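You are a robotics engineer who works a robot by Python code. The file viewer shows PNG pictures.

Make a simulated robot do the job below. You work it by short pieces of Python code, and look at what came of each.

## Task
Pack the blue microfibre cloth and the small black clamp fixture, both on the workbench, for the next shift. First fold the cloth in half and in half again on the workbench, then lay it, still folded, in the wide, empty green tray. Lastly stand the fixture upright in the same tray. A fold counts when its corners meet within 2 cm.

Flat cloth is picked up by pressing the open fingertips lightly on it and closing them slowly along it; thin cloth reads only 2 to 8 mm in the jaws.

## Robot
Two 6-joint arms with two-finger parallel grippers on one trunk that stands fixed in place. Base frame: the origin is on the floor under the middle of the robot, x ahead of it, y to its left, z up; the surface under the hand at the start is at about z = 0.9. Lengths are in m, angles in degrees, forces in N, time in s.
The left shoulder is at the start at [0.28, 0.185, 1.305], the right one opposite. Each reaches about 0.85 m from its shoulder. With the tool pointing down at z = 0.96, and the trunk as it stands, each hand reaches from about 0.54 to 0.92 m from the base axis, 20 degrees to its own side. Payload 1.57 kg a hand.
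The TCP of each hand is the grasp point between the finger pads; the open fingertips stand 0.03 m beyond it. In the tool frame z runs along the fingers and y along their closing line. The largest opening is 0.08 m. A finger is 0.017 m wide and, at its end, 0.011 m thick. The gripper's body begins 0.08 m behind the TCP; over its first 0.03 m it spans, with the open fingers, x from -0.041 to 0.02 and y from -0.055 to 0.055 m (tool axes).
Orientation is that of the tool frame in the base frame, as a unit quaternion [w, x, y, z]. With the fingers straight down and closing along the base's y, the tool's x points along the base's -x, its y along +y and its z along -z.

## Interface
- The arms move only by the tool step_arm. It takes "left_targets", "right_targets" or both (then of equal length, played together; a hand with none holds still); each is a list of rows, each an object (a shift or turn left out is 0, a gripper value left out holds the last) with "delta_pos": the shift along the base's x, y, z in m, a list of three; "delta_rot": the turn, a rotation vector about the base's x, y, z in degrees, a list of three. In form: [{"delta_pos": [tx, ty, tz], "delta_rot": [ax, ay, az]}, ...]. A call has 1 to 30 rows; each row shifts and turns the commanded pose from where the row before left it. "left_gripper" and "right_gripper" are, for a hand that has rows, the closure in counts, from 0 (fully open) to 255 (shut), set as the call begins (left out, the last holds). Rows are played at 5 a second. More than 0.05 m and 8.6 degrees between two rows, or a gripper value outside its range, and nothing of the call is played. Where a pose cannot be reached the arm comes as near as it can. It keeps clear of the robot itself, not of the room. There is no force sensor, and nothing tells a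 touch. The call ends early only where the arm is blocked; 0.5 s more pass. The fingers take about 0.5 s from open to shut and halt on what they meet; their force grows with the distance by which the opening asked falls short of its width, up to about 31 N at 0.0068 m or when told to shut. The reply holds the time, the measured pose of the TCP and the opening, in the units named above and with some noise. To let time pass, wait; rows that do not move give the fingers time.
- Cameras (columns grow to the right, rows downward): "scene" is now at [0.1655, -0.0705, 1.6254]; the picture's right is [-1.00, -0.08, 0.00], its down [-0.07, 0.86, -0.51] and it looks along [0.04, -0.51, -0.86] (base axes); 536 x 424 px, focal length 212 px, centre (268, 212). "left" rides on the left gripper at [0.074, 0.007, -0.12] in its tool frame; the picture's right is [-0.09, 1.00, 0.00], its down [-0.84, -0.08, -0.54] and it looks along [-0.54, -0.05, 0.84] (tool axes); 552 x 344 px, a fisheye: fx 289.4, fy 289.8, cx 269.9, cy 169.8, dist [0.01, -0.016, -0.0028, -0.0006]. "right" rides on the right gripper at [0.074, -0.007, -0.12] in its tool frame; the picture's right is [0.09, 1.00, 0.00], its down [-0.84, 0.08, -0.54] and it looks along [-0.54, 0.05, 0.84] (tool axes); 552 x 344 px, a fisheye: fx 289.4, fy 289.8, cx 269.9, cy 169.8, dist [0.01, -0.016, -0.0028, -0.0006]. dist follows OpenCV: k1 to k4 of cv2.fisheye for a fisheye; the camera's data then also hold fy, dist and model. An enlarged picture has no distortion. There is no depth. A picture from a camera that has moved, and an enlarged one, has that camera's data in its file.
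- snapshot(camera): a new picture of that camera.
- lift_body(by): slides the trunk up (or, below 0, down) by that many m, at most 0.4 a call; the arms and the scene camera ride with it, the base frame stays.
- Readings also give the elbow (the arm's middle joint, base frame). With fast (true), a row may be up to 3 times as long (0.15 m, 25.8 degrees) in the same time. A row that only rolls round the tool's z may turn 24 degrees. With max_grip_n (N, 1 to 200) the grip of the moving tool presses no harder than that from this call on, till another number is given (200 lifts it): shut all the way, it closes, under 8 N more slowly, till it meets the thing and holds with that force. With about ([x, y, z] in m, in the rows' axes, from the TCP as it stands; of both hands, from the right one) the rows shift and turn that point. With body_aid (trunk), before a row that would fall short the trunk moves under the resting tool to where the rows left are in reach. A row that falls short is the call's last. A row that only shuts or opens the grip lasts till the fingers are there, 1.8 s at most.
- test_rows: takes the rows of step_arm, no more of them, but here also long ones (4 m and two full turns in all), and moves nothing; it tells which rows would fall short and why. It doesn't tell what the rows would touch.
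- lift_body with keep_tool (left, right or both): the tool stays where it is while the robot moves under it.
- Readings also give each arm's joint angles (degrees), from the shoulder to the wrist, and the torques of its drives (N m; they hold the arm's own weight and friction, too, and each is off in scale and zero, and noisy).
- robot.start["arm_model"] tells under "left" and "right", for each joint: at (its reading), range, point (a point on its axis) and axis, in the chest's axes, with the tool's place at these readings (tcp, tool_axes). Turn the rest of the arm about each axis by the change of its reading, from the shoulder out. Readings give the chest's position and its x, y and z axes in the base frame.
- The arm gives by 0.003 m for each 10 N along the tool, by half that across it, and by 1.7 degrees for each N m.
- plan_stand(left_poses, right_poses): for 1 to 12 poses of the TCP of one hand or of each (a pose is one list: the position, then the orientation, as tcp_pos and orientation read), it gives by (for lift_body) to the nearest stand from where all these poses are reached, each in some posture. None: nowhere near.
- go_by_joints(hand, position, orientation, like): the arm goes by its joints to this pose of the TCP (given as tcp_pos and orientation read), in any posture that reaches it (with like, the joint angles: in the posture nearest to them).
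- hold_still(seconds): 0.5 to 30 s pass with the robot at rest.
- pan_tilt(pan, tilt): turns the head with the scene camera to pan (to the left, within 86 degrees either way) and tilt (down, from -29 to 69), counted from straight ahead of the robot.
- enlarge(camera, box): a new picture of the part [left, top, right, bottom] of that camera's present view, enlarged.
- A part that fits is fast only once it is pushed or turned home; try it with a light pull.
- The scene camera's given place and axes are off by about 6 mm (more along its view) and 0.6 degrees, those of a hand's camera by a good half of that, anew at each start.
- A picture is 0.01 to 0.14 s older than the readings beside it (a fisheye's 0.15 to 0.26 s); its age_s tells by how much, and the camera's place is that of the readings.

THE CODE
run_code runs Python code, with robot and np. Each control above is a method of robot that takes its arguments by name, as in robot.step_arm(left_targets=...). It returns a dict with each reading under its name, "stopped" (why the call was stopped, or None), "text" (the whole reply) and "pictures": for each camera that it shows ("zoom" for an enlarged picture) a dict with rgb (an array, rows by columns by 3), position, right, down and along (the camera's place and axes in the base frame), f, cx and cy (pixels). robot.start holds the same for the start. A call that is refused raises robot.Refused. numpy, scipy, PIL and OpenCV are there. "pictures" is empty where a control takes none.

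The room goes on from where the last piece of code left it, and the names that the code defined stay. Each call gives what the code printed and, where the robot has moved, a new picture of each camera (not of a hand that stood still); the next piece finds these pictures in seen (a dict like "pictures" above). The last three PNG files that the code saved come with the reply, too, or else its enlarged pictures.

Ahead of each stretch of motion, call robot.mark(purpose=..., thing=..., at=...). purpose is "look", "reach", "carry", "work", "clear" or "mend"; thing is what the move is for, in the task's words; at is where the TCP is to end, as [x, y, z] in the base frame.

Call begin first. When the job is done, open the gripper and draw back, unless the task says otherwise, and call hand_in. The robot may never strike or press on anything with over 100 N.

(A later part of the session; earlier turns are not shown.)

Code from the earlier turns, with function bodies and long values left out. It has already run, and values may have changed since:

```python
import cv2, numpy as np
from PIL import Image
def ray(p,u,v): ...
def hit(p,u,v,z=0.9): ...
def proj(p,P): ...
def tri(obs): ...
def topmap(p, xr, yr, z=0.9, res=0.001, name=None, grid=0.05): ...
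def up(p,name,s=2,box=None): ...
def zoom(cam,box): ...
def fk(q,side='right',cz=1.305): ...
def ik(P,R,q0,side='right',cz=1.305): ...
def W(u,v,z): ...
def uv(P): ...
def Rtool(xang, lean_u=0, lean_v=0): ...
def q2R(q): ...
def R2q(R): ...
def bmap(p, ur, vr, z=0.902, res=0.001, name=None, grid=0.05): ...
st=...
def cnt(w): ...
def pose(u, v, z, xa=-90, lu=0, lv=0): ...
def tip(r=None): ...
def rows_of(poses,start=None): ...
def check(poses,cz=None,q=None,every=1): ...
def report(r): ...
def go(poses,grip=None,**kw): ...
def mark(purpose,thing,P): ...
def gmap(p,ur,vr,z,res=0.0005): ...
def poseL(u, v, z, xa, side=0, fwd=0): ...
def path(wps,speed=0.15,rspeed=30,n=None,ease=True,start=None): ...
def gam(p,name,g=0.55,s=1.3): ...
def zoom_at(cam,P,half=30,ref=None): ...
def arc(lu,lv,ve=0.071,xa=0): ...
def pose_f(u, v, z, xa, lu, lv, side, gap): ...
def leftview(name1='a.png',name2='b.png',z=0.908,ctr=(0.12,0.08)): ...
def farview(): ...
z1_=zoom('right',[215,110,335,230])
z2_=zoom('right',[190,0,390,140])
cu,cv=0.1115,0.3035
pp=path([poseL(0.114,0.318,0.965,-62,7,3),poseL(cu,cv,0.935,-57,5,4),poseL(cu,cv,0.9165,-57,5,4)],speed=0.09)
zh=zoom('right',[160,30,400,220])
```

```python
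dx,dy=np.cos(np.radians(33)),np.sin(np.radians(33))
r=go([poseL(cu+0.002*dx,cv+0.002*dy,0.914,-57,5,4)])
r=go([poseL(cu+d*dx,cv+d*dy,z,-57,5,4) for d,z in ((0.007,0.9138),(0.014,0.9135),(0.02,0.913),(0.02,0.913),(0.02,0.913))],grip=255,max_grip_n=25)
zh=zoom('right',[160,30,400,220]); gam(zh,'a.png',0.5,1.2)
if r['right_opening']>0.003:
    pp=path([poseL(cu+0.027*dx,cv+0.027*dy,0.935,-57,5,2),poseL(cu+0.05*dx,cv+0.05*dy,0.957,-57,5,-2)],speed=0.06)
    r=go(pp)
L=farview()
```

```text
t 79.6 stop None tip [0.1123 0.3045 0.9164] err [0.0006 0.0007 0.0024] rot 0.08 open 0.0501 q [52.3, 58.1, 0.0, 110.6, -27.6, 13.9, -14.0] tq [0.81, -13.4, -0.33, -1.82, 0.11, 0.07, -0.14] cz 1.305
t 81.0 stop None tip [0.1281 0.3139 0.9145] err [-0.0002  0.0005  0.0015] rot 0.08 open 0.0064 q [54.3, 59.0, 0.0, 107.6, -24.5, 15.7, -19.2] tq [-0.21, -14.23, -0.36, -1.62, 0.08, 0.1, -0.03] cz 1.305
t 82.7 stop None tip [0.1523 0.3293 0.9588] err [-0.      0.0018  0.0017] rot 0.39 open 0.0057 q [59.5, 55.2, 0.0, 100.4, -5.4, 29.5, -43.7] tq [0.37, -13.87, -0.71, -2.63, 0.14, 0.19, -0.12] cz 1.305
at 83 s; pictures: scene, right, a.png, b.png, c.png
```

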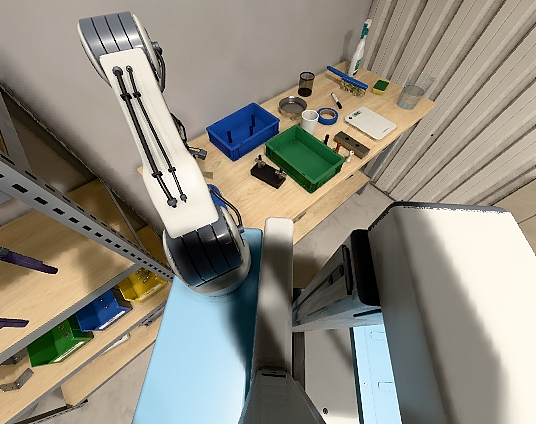

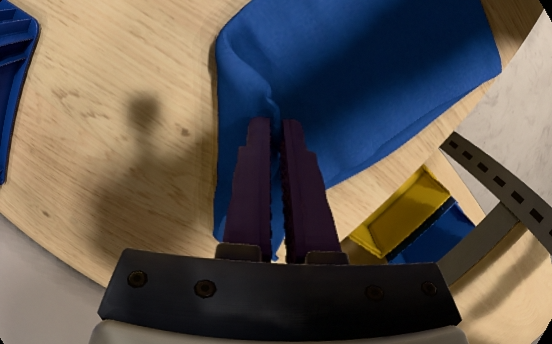

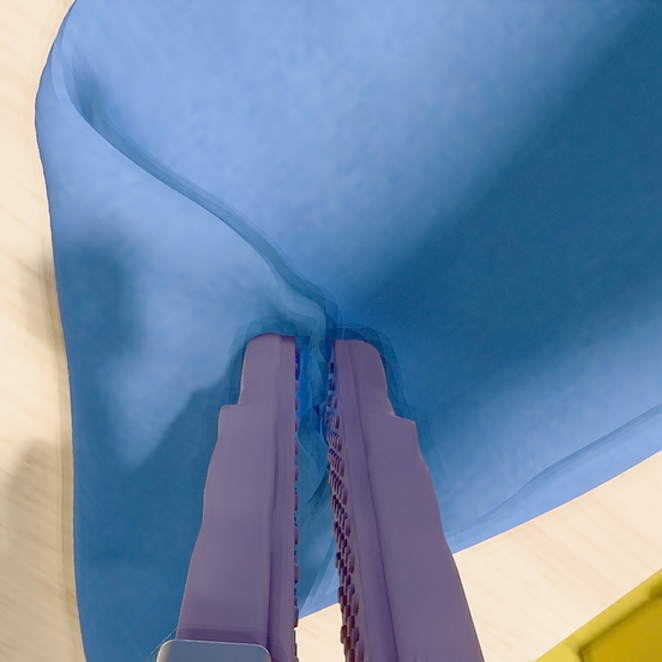

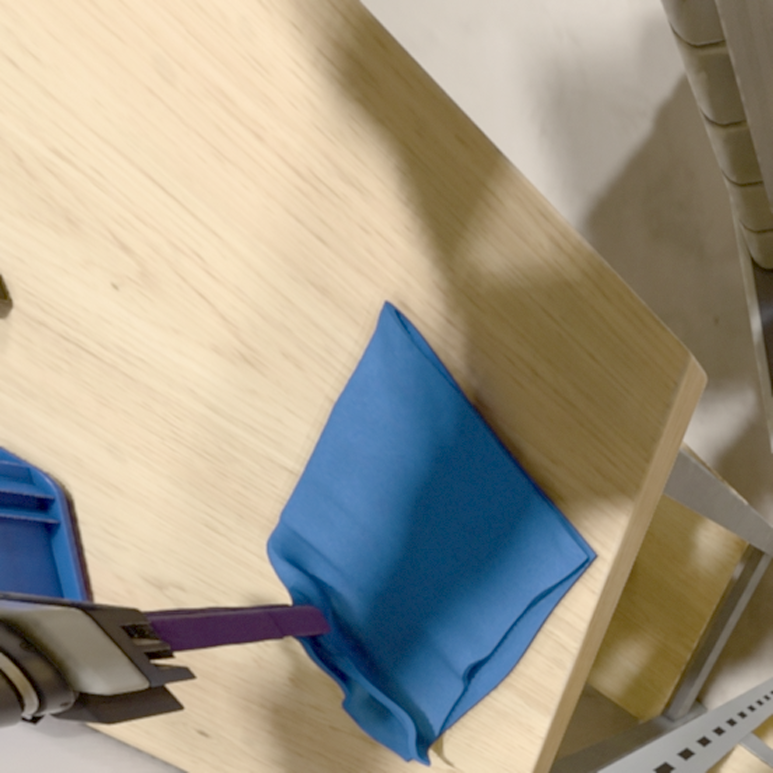

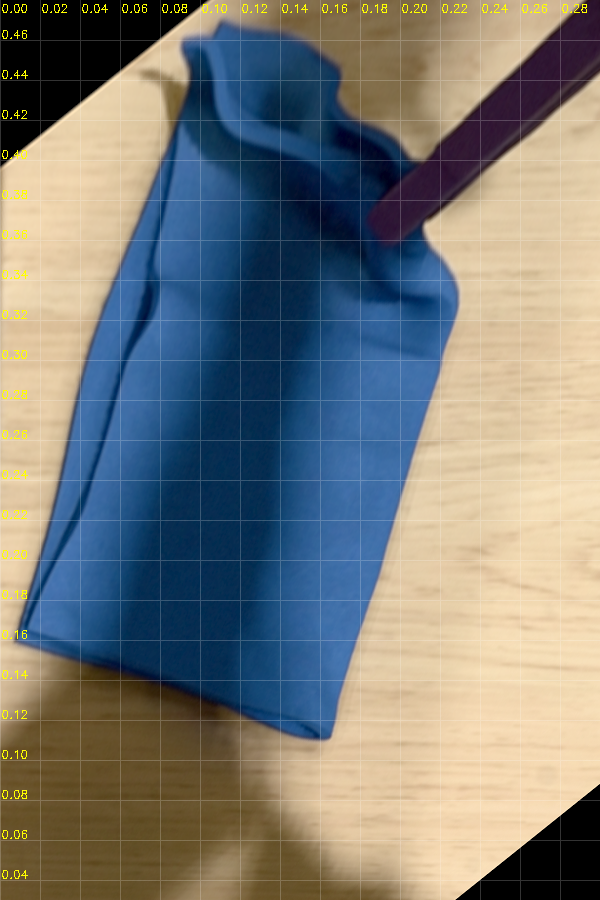

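```python
mark('mend','blue microfibre cloth: turn the dog-ear open',poseL(0.226,0.379,0.922,-57,5,-18)[0])
pp=path([poseL(0.185,0.352,0.96,-57,5,-9),poseL(0.212,0.37,0.943,-57,5,-15),poseL(0.226,0.379,0.922,-57,5,-18)],speed=0.07)
check(pp,every=4)
r=go(pp)
r=go([poseL(0.226+d*dx,0.379+d*dy,z,-57,5,-18) for d,z in ((0.006,0.924),(0.014,0.927),(0.022,0.933))],grip=cnt(0.052))
pp=path([poseL(0.243,0.392,0.955,-53,4,-14),poseL(0.2,0.405,0.975,-28,0,-8)],speed=0.09)
check(pp,every=4)
r=go(pp)
zh=zoom('right',[60,0,460,280]); gam(zh,'a.png',0.5,1.4)
L=farview()
```

```text
0 tip [0.16  0.335 0.958] q [ 61.  56.   0.  97.  -3.  32. -47.] err 0.0 0.0 elb [0.11 0.21 1.46]
4 tip [0.201 0.363 0.953] q [ 67.  66.   0.  75.   3.  52. -59.] err 0.0 0.0 elb [0.15 0.22 1.41]
8 tip [0.226 0.379 0.922] q [ 70.  79.   0.  52.   5.  66. -63.] err 0.0 0.0 elb [0.17 0.22 1.33]
t 85.2 stop None tip [0.2269 0.38   0.925 ] err [-0.     -0.0013  0.003 ] rot 0.26 open 0.0056 q [70.1, 78.8, 0.0, 53.1, 5.3, 66.1, -62.8] tq [-0.04, -17.16, -0.46, -4.29, 0.18, 0.4, -0.1] cz 1.305
t 86.3 stop None tip [0.2441 0.3903 0.9363] err [-0.0003  0.0008  0.0033] rot 0.13 open 0.0517 q [71.2, 81.7, 0.0, 43.8, 4.8, 72.6, -63.1] tq [0.65, -17.47, -0.56, -4.5, 0.04, 0.38, -0.07] cz 1.305
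0 tip [0.244 0.391 0.944] q [ 71.  78.   0.  49.   4.  69. -64.] err 0.0 0.0 elb [0.18 0.22 1.34]
4 tip [0.219 0.4   0.973] q [ 66.  67.   0.  68.   1.  55. -76.] err 0.0 0.0 elb [0.15 0.22 1.4 ]
6 tip [0.2   0.405 0.975] q [ 64.  65.   0.  70.   1.  52. -83.] err 0.0 0.0 elb [0.14 0.22 1.41]
t 88.3 stop None tip [0.1993 0.406  0.9767] err [ 0.0012 -0.0003  0.0017] rot 0.25 open 0.0517 q [64.3, 64.9, 0.0, 70.6, 1.4, 52.6, -83.4] tq [0.25, -17.26, -0.63, -3.48, 0.18, -0.01, -0.1] cz 1.305
at 88 s; pictures: scene, right, a.png, b.png, c.png
```

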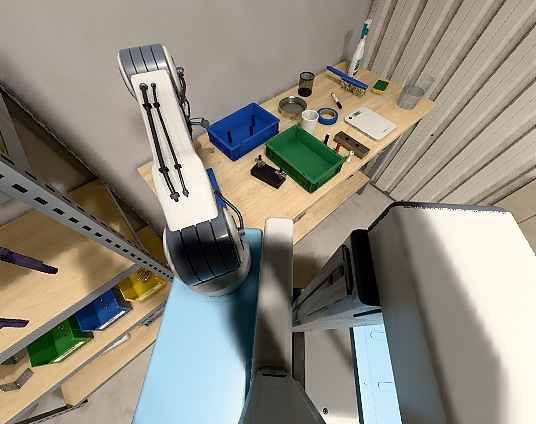

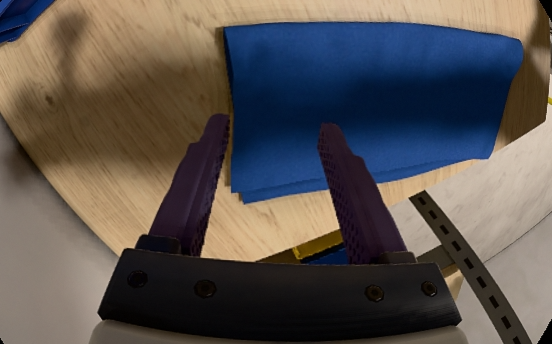

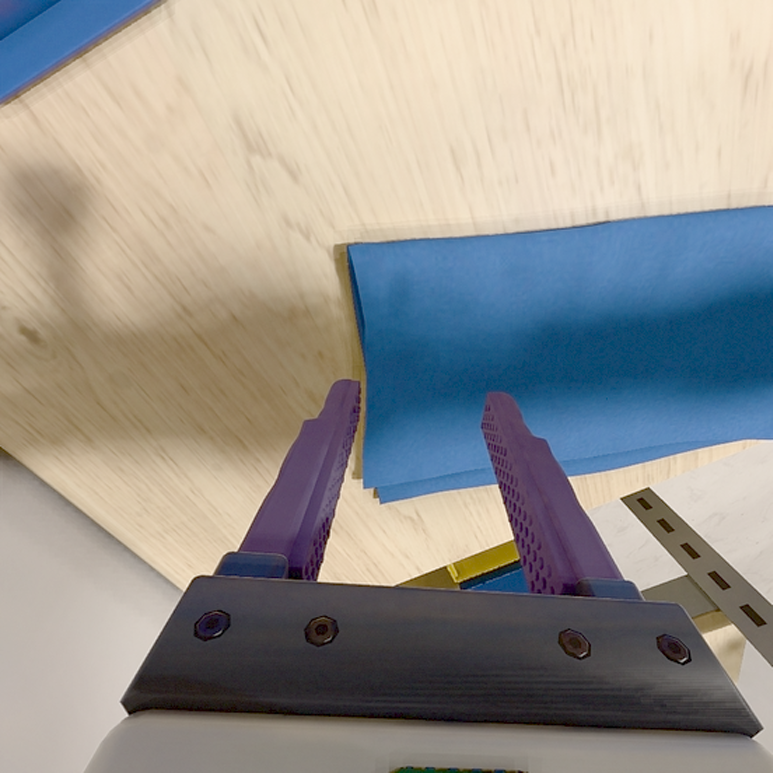

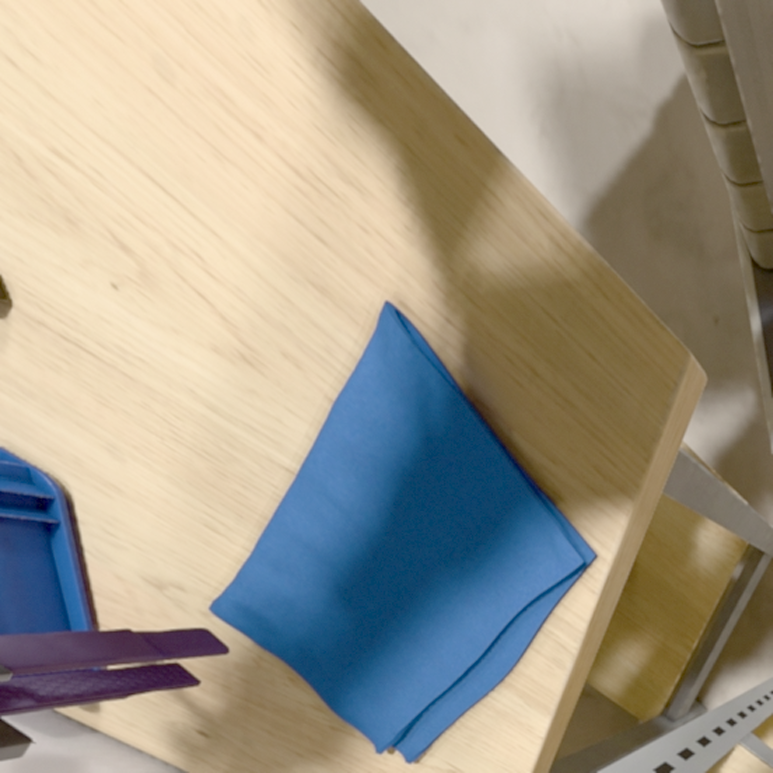

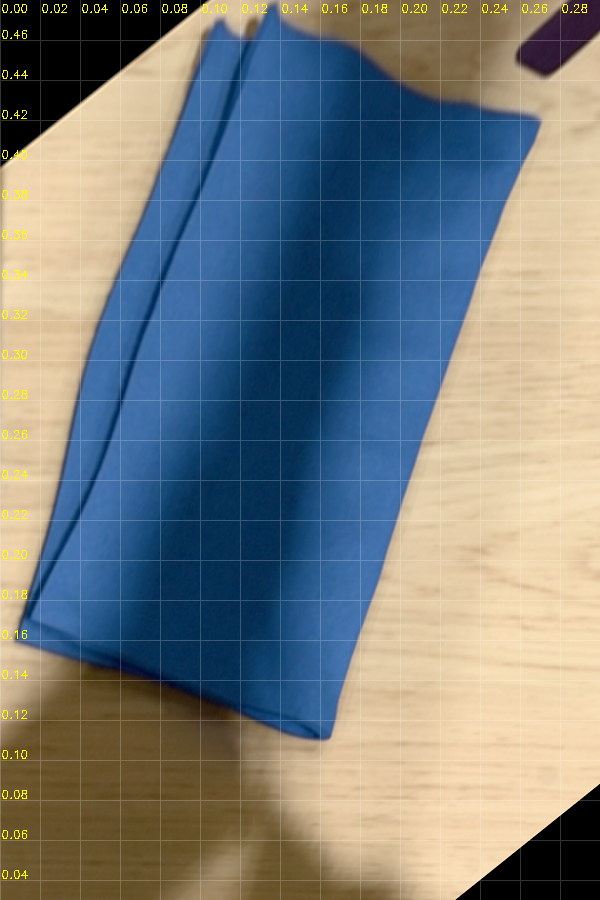

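```python
pr=robot.snapshot(camera='right')['pictures']['right']
zf=zoom('right',[205,160,285,240]); gam(zf,'a.png',0.5,1.2)
zn=zoom('right',[440,100,530,190]); 
ze=zoom('right',[150,0,380,230])
a=bmap(ze,(0.06,0.30),(0.34,0.52),z=0.906,res=0.0003,grid=0.02)
L3=zoom('left',[0,20,90,110])
b=bmap(L3,(0.06,0.30),(0.34,0.52),z=0.906,res=0.0003,grid=0.02)
Image.fromarray(np.hstack([a,b])).save('b.png')
a=bmap(pr,(-0.02,0.22),(0.07,0.25),z=0.906,res=0.0003,grid=0.02)
L4=zoom('left',[0,0,130,100])
b=bmap(L4,(-0.02,0.22),(0.07,0.25),z=0.906,res=0.0003,grid=0.02)
Image.fromarray(np.hstack([a,b])).save('c.png')
print(uv(pr['position']))
```

```text
[0.2774 0.3956 1.1257]
at 88 s; pictures: a.png, b.png, c.png
```

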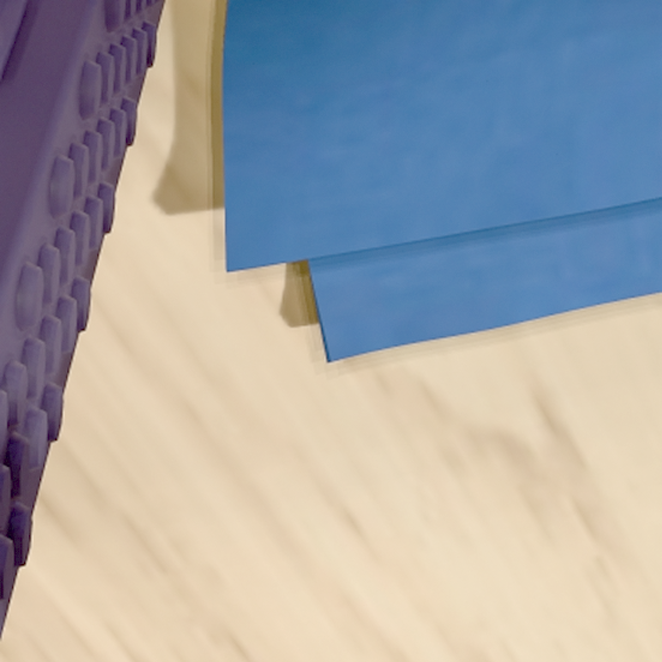

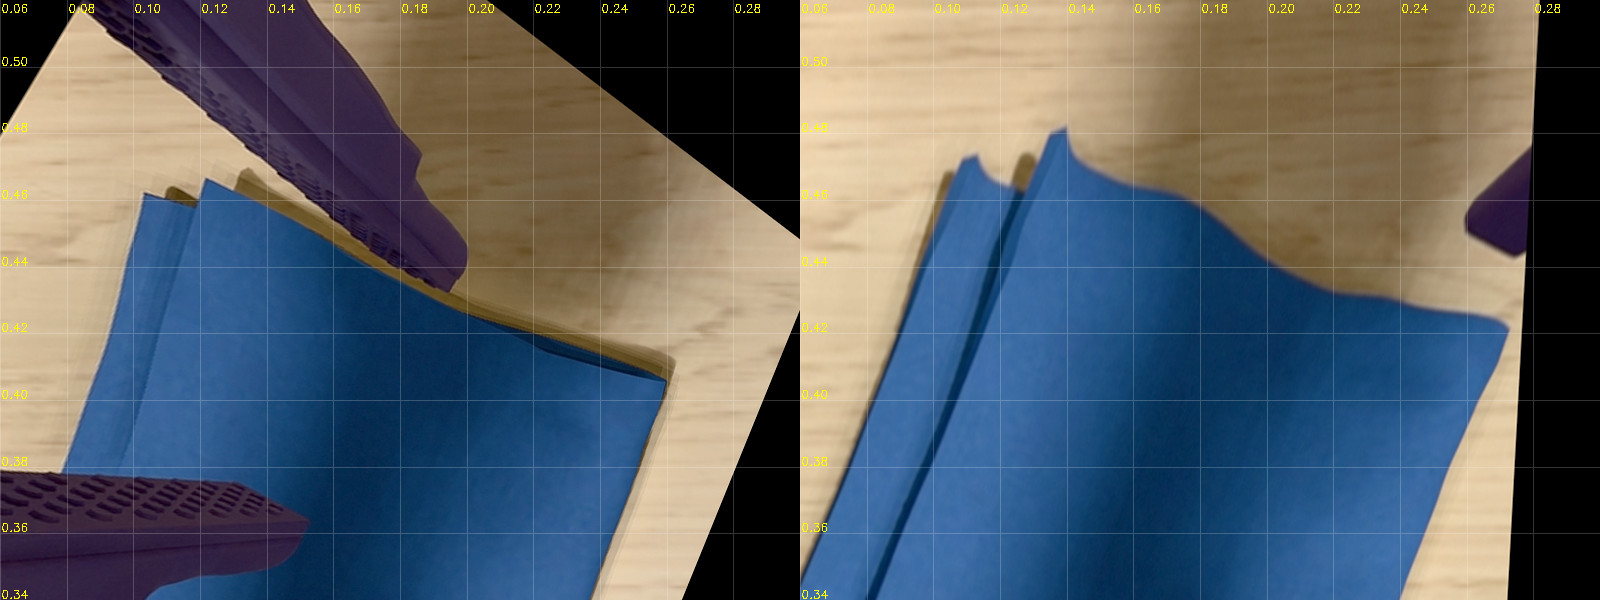

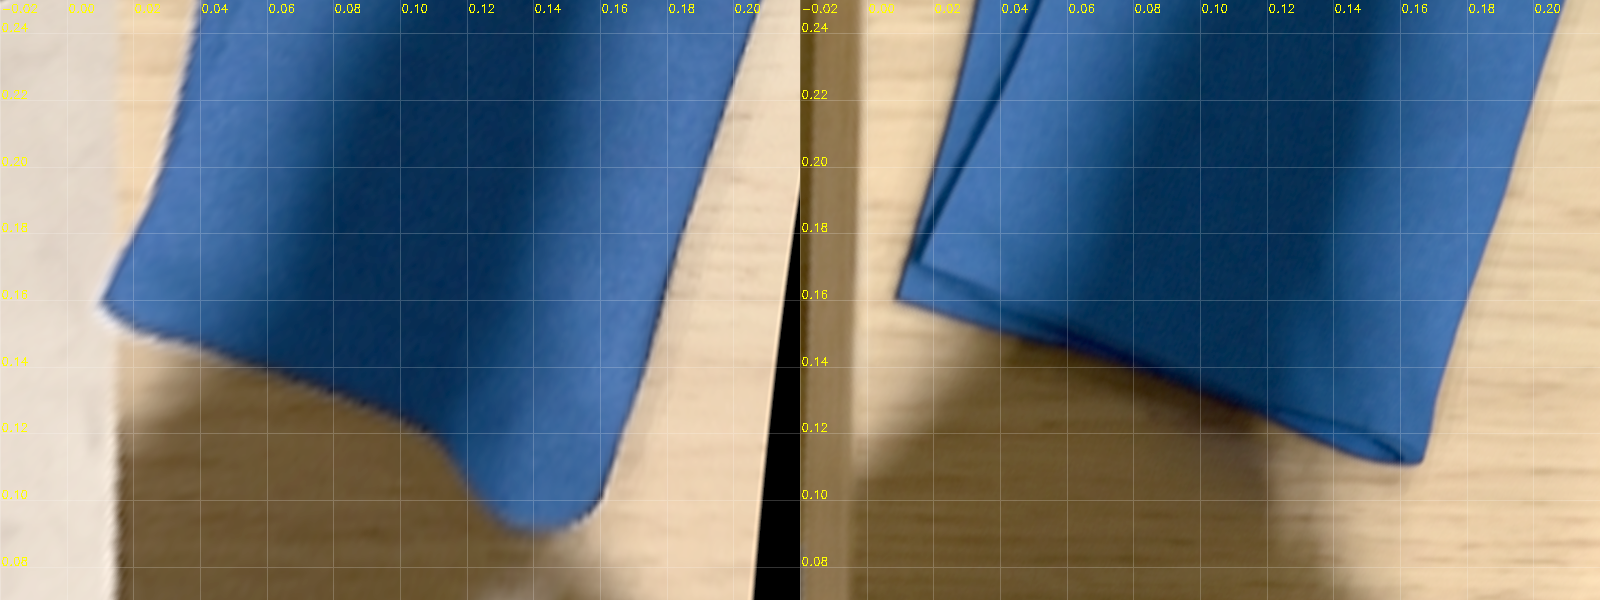

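```python
ew=np.array([np.cos(np.radians(-18.5)),np.sin(np.radians(-18.5))]); el=np.array([-ew[1],ew[0]])
E=np.array([0.115,0.429]); c0=E+0.017*ew
mark('mend','blue microfibre cloth: upper far corner of the first fold',poseL(*c0,0.906,-108.5)[0])
pp=path([poseL(0.15,0.418,0.958,-80,0,-2),poseL(*c0,0.935,-108.5)],speed=0.09,rspeed=38)
check(pp,every=4)
r=go(pp,grip=cnt(0.042))
zh=zoom('right',[180,20,400,200]); gam(zh,'a.png',0.5,1.2)
bmap(zh,(0.06,0.20),(0.37,0.50),z=0.909,res=0.0002,grid=0.01,name='b.png'); print(uv(zh['position']))
```

```text
0 tip [0.196 0.406 0.975] q [ 64.  65.   0.  72.   2.  51. -79.] err 0.0 0.0 elb [0.14 0.22 1.41]
4 tip [0.173 0.412 0.97 ] q [ 62.  63.   0.  77.   3.  44. -57.] err 0.0 0.0 elb [0.12 0.22 1.42]
8 tip [0.148 0.419 0.956] q [ 58.  62.   0.  82.   3.  37. -23.] err 0.0 0.0 elb [0.11 0.23 1.43]
12 tip [0.133 0.423 0.939] q [56. 65.  0. 81.  0. 34.  2.] err 0.0 0.0 elb [0.09 0.23 1.41]
13 tip [0.131 0.424 0.935] q [56. 65.  0. 81.  0. 34.  7.] err 0.0 0.0 elb [0.09 0.23 1.41]
t 91.7 stop None tip [0.1308 0.4241 0.9368] err [ 0.0005 -0.0002  0.0018] rot 0.26 open 0.0417 q [55.8, 64.8, 0.0, 80.8, 0.5, 34.4, 6.3] tq [0.52, -16.04, -0.44, -3.36, 0.16, -0.13, -0.02] cz 1.305
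[0.1153 0.3536 1.0881]
at 92 s; pictures: scene, right, a.png, b.png
```

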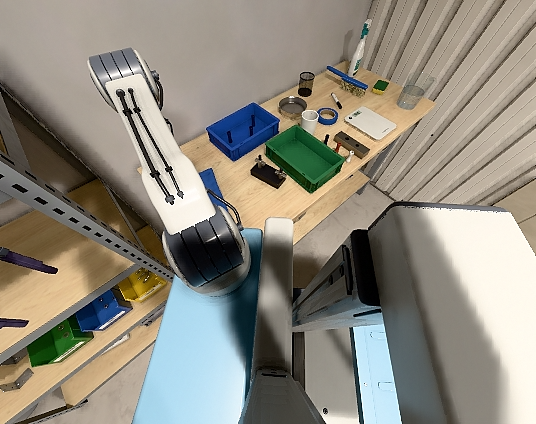

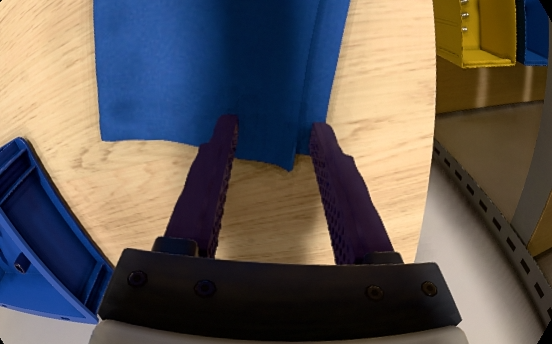

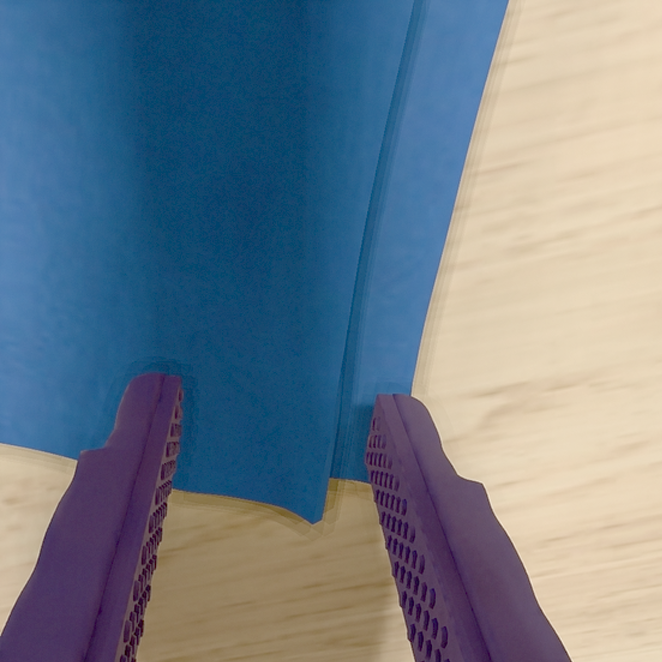

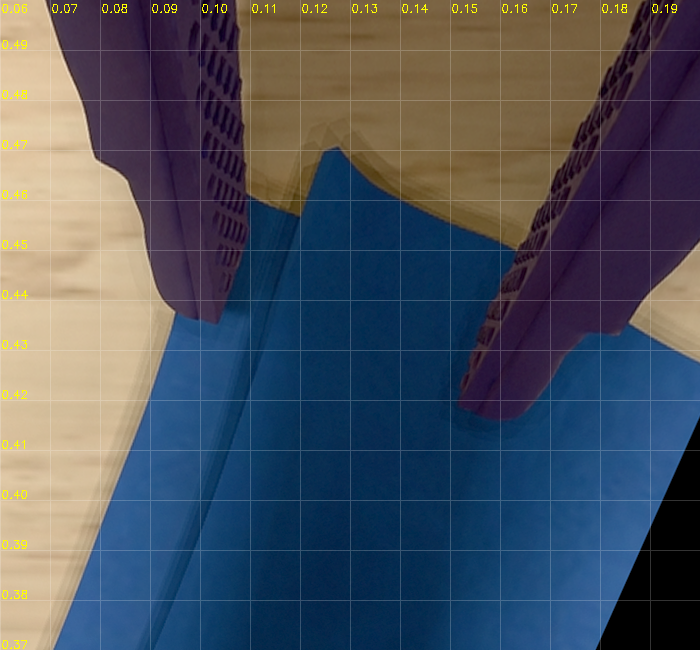

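```python
c0=np.array([0.1286,0.4246])
r=go(path([poseL(*c0,0.9052,-108.5)],speed=0.05))
r=go([poseL(*(c0+d*ew),0.9055,-108.5) for d in (0.005,0.011,0.016,0.016)],grip=255,max_grip_n=12)
zh=zoom('right',[180,20,400,200]); gam(zh,'a.png',0.5,1.2)
c1=c0+0.016*ew
if 0.001<r['right_opening']<0.012:
    pp=path([poseL(*(c1+0.003*ew),0.925,-108.5),poseL(*(c1+0.0*ew-0.003*el),0.945,-108.5)],speed=0.06)
    r=go(pp)
L=farview()
```

```text
t 93.1 stop None tip [0.1278 0.4244 0.9079] err [0.0003 0.0007 0.0027] rot 0.26 open 0.0417 q [55.4, 69.1, 0.0, 78.3, 0.5, 32.6, 6.7] tq [-0.15, -15.42, -0.67, -3.49, 0.07, -0.12, -0.04] cz 1.305
t 94.6 stop None tip [0.1441 0.4187 0.9067] err [-0.0009  0.0002  0.0012] rot 0.23 open 0.014 q [57.2, 69.0, 0.0, 78.6, 0.3, 32.4, 5.0] tq [-0.1, -15.47, -0.36, -3.36, 0.08, -0.1, -0.03] cz 1.305
at 95 s; pictures: scene, right, a.png, b.png, c.png
```

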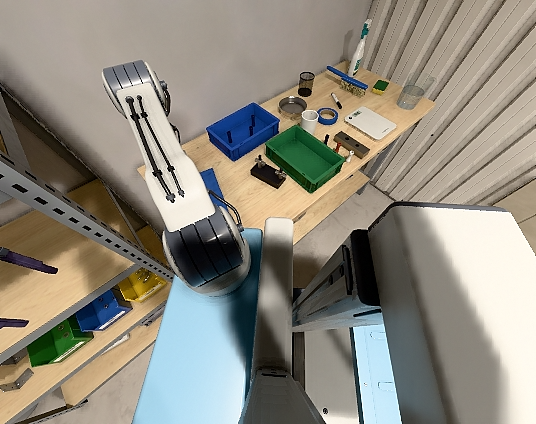

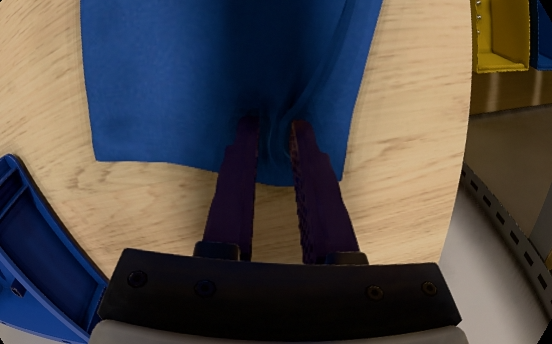

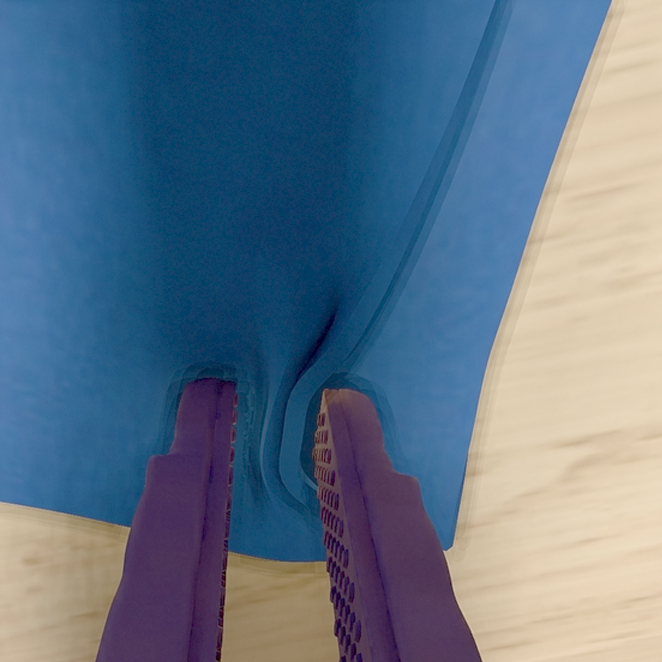

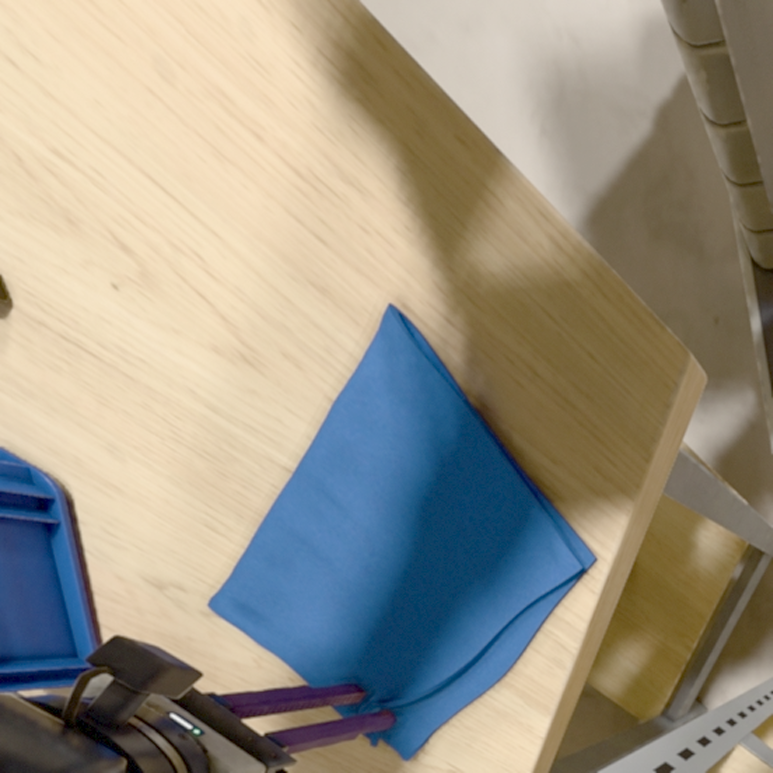

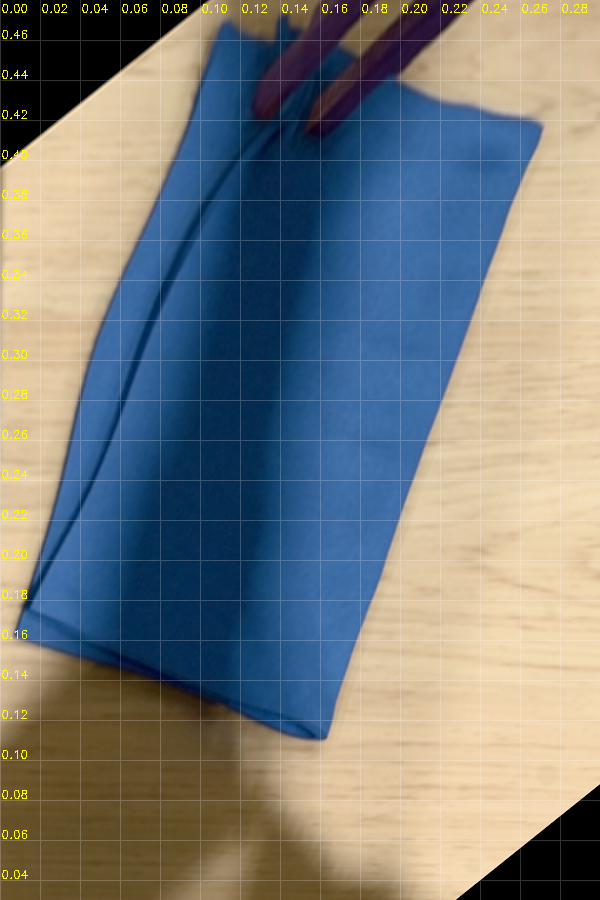

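```python
r=go([poseL(*c1,0.906,-108.5)]*2,grip=255,max_grip_n=25)
if 0.001<r['right_opening']<0.012:
    pp=path([poseL(*(c1+0.002*ew),0.925,-108.5),poseL(*(c1-0.004*ew-0.003*el),0.942,-108.5),poseL(*(c1-0.015*ew-0.007*el),0.932,-108.5),poseL(*(c1-0.02*ew-0.008*el),0.917,-108.5)],speed=0.05)
    r=go(pp)
zh=zoom('right',[80,0,420,220]); gam(zh,'a.png',0.5,1.4)
L=farview()
```

```text
t 95.4 stop None tip [0.1439 0.4184 0.9072] err [-0.0009  0.0006  0.0012] rot 0.12 open 0.0048 q [57.1, 68.8, 0.0, 78.8, 0.1, 32.4, 5.3] tq [-0.05, -15.5, -0.54, -3.34, 0.01, 0.08, -0.03] cz 1.305
t 97.7 stop None tip [0.1223 0.4179 0.9191] err [-0.0003  0.0002  0.0021] rot 0.19 open 0.0048 q [54.8, 66.6, 0.0, 81.6, 0.1, 31.8, 7.7] tq [-0.32, -15.9, -0.75, -3.33, 0.11, -0.15, -0.11] cz 1.305
at 98 s; pictures: scene, right, a.png, b.png, c.png
```

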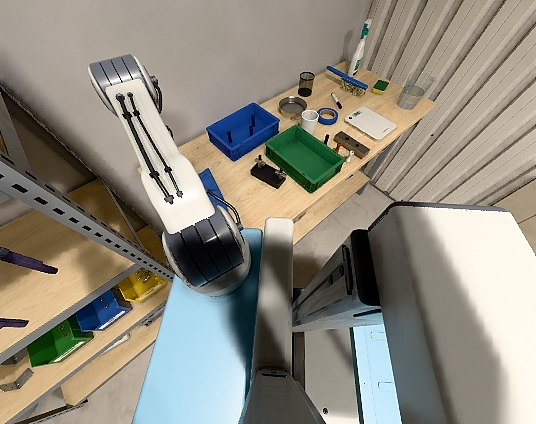

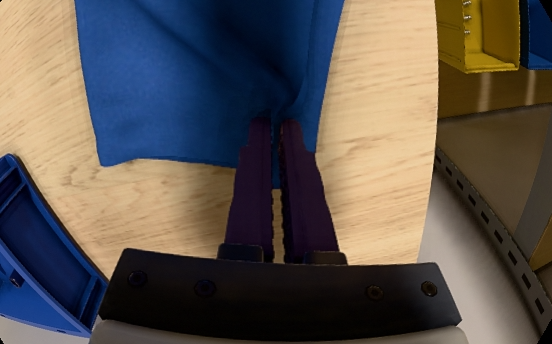

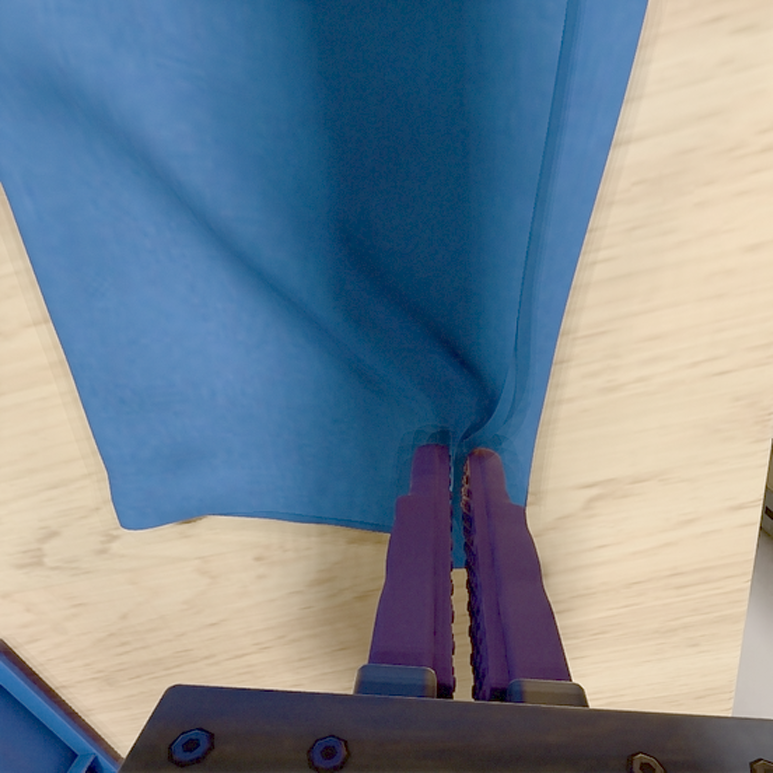

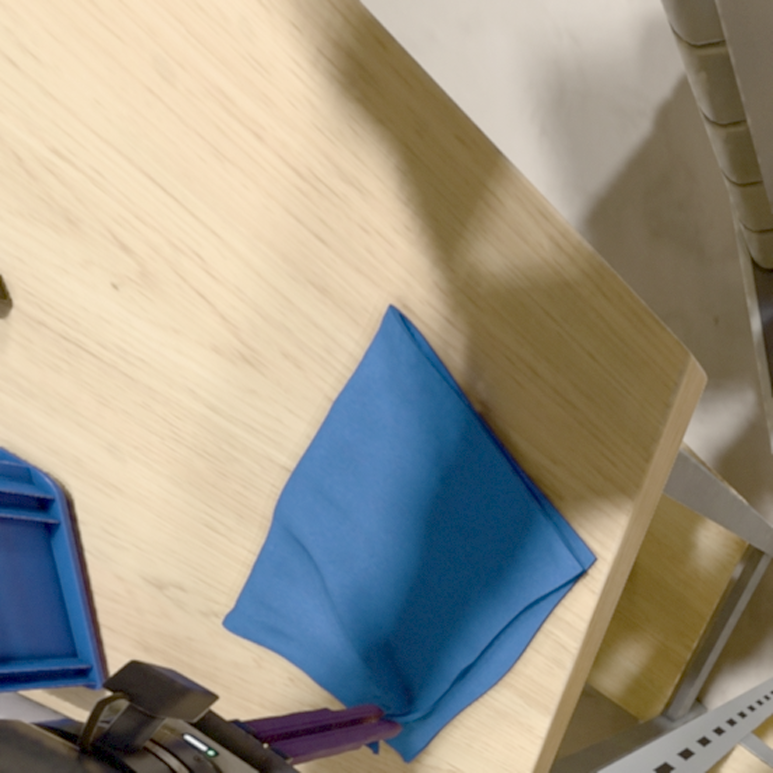

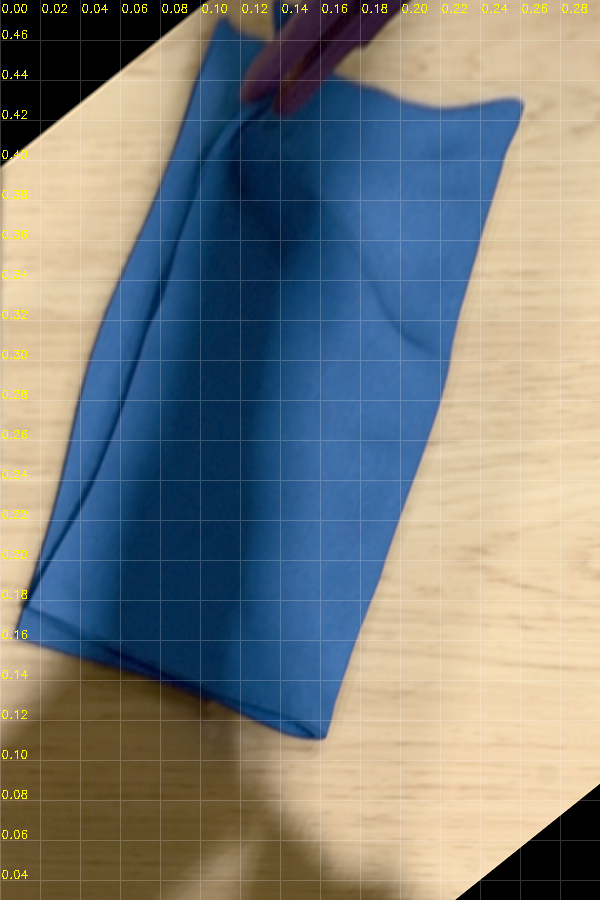

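```python
c2=c1-0.02*ew-0.008*el
r=go([poseL(*(c2-d*ew),z,-108.5) for d,z in ((0.008,0.917),(0.016,0.918),(0.022,0.922))],grip=cnt(0.054))
mark('reach','near short edge of the blue microfibre cloth',poseL(0.097,0.152,0.905,-18.5,0,7)[0])
pp=path([poseL(*(c2-0.022*ew),0.95,-106),poseL(0.11,0.36,0.995,-85,0,0)],speed=0.1,rspeed=38)
r=go(pp)
zh=zoom('right',[80,0,460,260]); gam(zh,'a.png',0.5,1.4)
L=farview()
```

```text
t 98.7 stop None tip [0.102  0.4249 0.923 ] err [-0.0006 -0.0002  0.001 ] rot 0.19 open 0.0542 q [52.3, 66.3, 0.0, 80.9, 0.0, 32.8, 10.3] tq [-0.3, -16.8, -0.64, -3.36, 0.19, 0.06, -0.04] cz 1.305
t 100.8 stop None tip [0.1104 0.359  0.9961] err [-0.0009  0.0004  0.0011] rot 0.26 open 0.0542 q [54.5, 49.2, 0.0, 102.9, 0.1, 27.8, -15.8] tq [0.5, -14.6, -0.63, -2.61, 0.09, -0.13, -0.07] cz 1.305
at 101 s; pictures: scene, right, a.png, b.png, c.png
```

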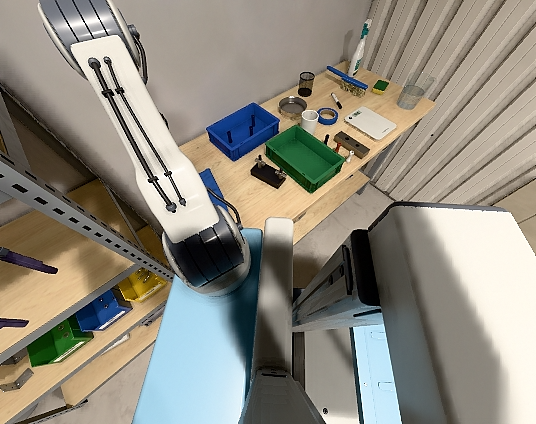

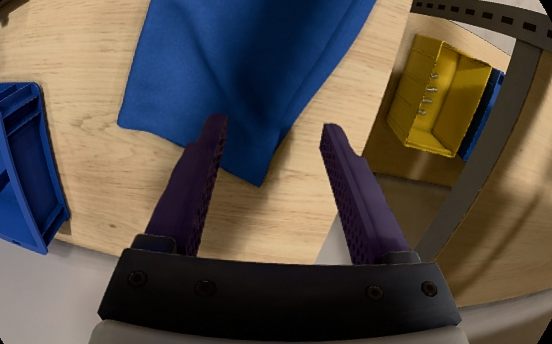

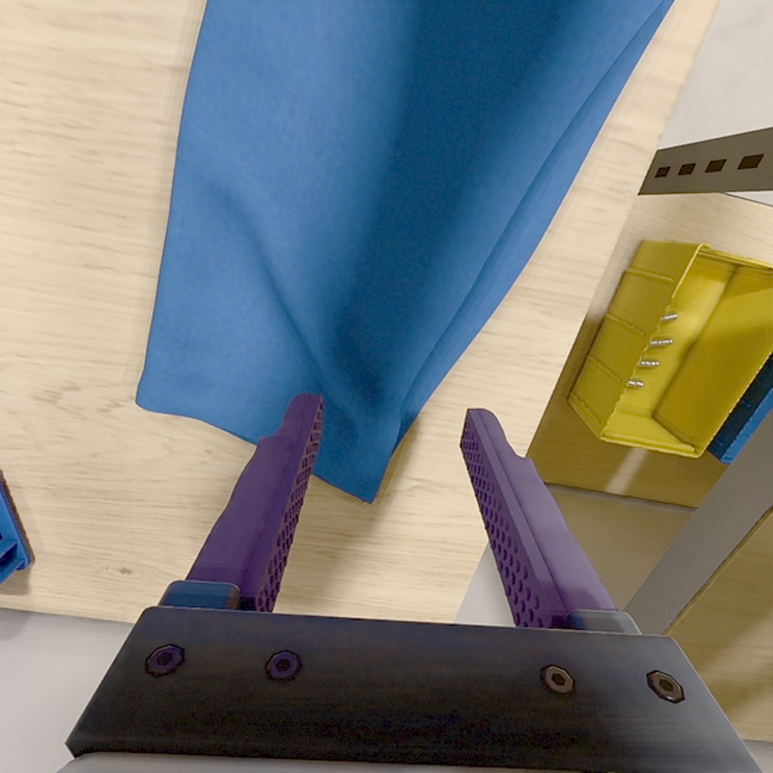

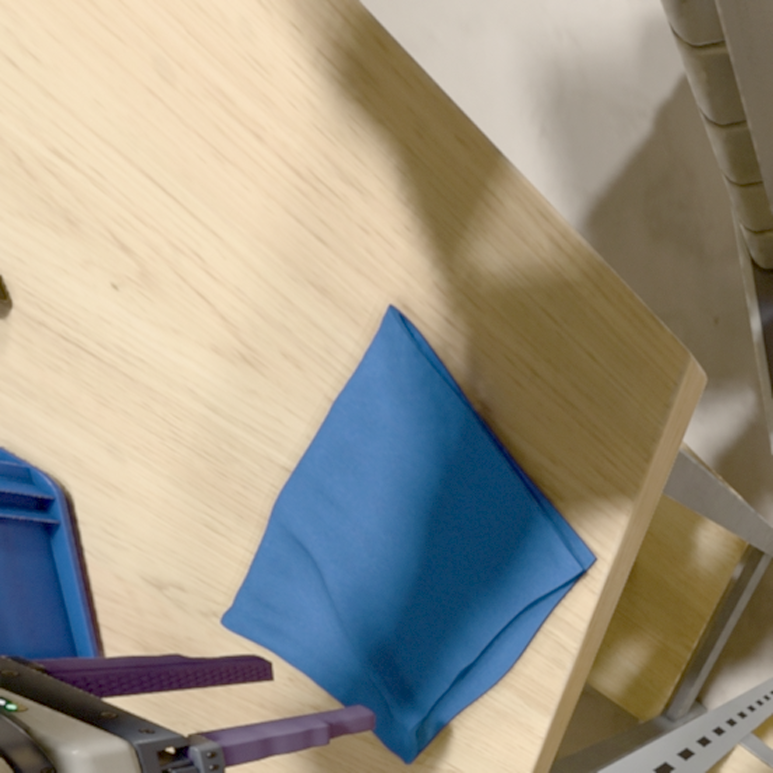

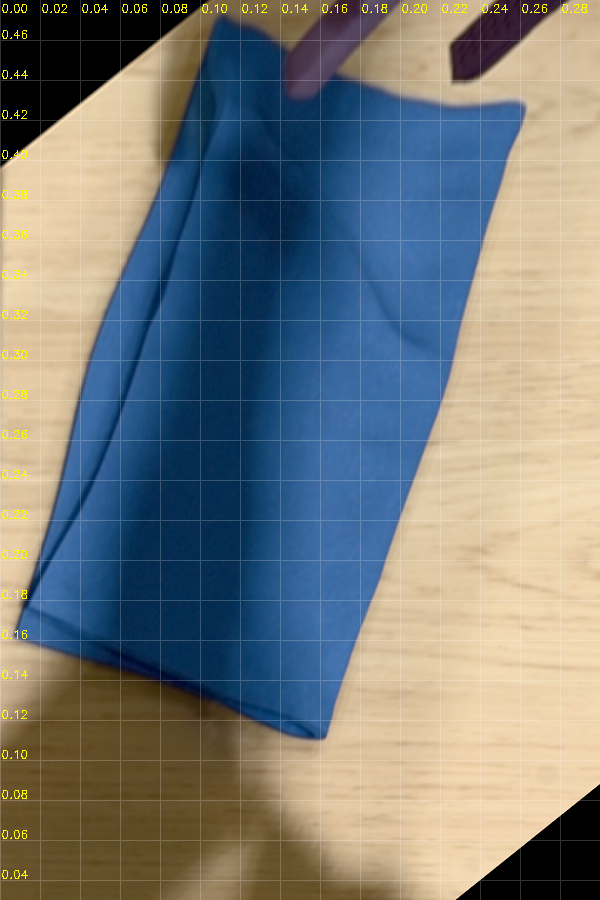

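```python
zf=zoom('right',[225,135,305,215]); gam(zf,'a.png',0.5,1.1)
a=bmap(zh,(0.06,0.30),(0.34,0.52),z=0.906,res=0.0003,grid=0.02)
L3=zoom('left',[0,20,90,110])
b=bmap(L3,(0.06,0.30),(0.34,0.52),z=0.906,res=0.0003,grid=0.02)
Image.fromarray(np.hstack([a,b])).save('b.png'); print(uv(zh['position']))
SH=uv([0.28,-0.1845,0])[:2]
def poseR(u,v,z,xa,rad=0,lat=0):
    # rad: the wrist leans away from the shoulder, in the arm's plane
    d=np.array([u,v])-SH; d/=np.linalg.norm(d); n=np.array([-d[1],d[0]]); l=rad*d+lat*n
    return pose(u,v,z,xa,l[0],l[1])
cn=np.array([0.097,0.152])
def trial(pp,cz=None):
    q=st['q']; qq=[]
    for p,R in pp:
        q,e,a=ik(p,R,q,cz=cz or st['cz']); qq.append(np.r_[q,e*1000,a])
    qq=np.array(qq); return qq
for rad,lat in [(-7,0),(-6,0),(-5,0)]:
    pp=path([poseR(0.105,0.26,0.99,-52,-1,0),poseR(0.099,0.17,0.95,-22,rad+1,lat),poseR(*cn,0.925,-18.5,rad,lat),poseR(*cn,0.9025,-18.5,rad,lat)],speed=0.12,rspeed=38)
    qq=trial(pp); print(rad,lat); print(qq[::2].round(0)); print(qq[-1].round(1)); print(robot.test_rows(right_targets=rows_of(pp))['text'][:400])
```

```text
[0.1228 0.2877 1.1475]
-7 0
[[ 55.  48.   0. 106.   0.  26. -20.   0.   0.]
 [ 55.  46.   0. 112.   0.  22. -29.   0.   0.]
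 [ 56.  44.   0. 120.   0.  15. -41.   0.   0.]
 [ 57.  42.   0. 130.  -0.   7. -55.   0.   0.]
 [ 59.  43.   0. 140.   2.  -7. -74.   0.   0.]
 [ 60.  49.   0. 147.   0. -22. -84.   0.   0.]
 [ 61.  56.   0. 147.   0. -29. -88.   4.   1.]
 [ 61.  62.   0. 146.   0. -34. -88.   0.   0.]]
[ 60.9  61.5   0.  145.9   0.  -34.3 -88.4   0.    0. ]
right hand would fall short: row 12 (row 12: joint 3 at its end (1 is at the shoulder); short by 0.018 m and 3.0 degrees; another posture of the arm reaches the last pose; with body_aid the robot looks for a place from which the rows are in reach)
-6 0
[[ 55.  48.   0. 106.   0.  26. -20.   0.   0.]
 [ 55.  46.   0. 112.   0.  22. -29.   0.   0.]
 [ 56.  44.   0. 120.   0.  15. -41.   0.   0.]
 [ 57.  42.   0. 130.  -0.   7. -55.   0.   0.]
 [ 59.  43.   0. 140.   2.  -6. -74.   0.   0.]
 [ 60.  49.   0. 146.   0. -20. -84.   0.   0.]
 [ 61.  56.   0. 147.   0. -28. -88.   2.   1.]
 [ 61.  61.   0. 145.   0. -32. -88.   0.   0.]]
[ 60.9  61.    0.  145.2   0.  -32.2 -88.4   0.    0. ]
right hand would fall short: row 12 (row 12: joint 3 at its end (1 is at the shoulder); short by 0.009 m and 1.0 degrees; another posture of the arm reaches the last pose; with body_aid the robot looks for a place from which the rows are in reach)
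-5 0
[[ 55.  48.   0. 106.   0.  26. -20.   0.   0.]
 [ 55.  46.   0. 112.   0.  22. -29.   0.   0.]
 [ 56.  44.   0. 120.   0.  15. -40.   0.   0.]
 [ 57.  42.   0. 130.  -0.   7. -55.   0.   0.]
 [ 59.  43.   0. 139.   1.  -5. -74.   0.   0.]
 [ 60.  49.   0. 145.   0. -18. -84.   0.   0.]
 [ 61.  55.   0. 147.   0. -27. -88.   0.   0.]
 [ 61.  61.   0. 145.   0. -30. -88.   0.   0.]]
[ 60.9  60.6   0.  144.5   0.  -30.1 -88.4   0.    0. ]
every row is in reach
at 101 s; pictures: scene, a.png, b.png
```

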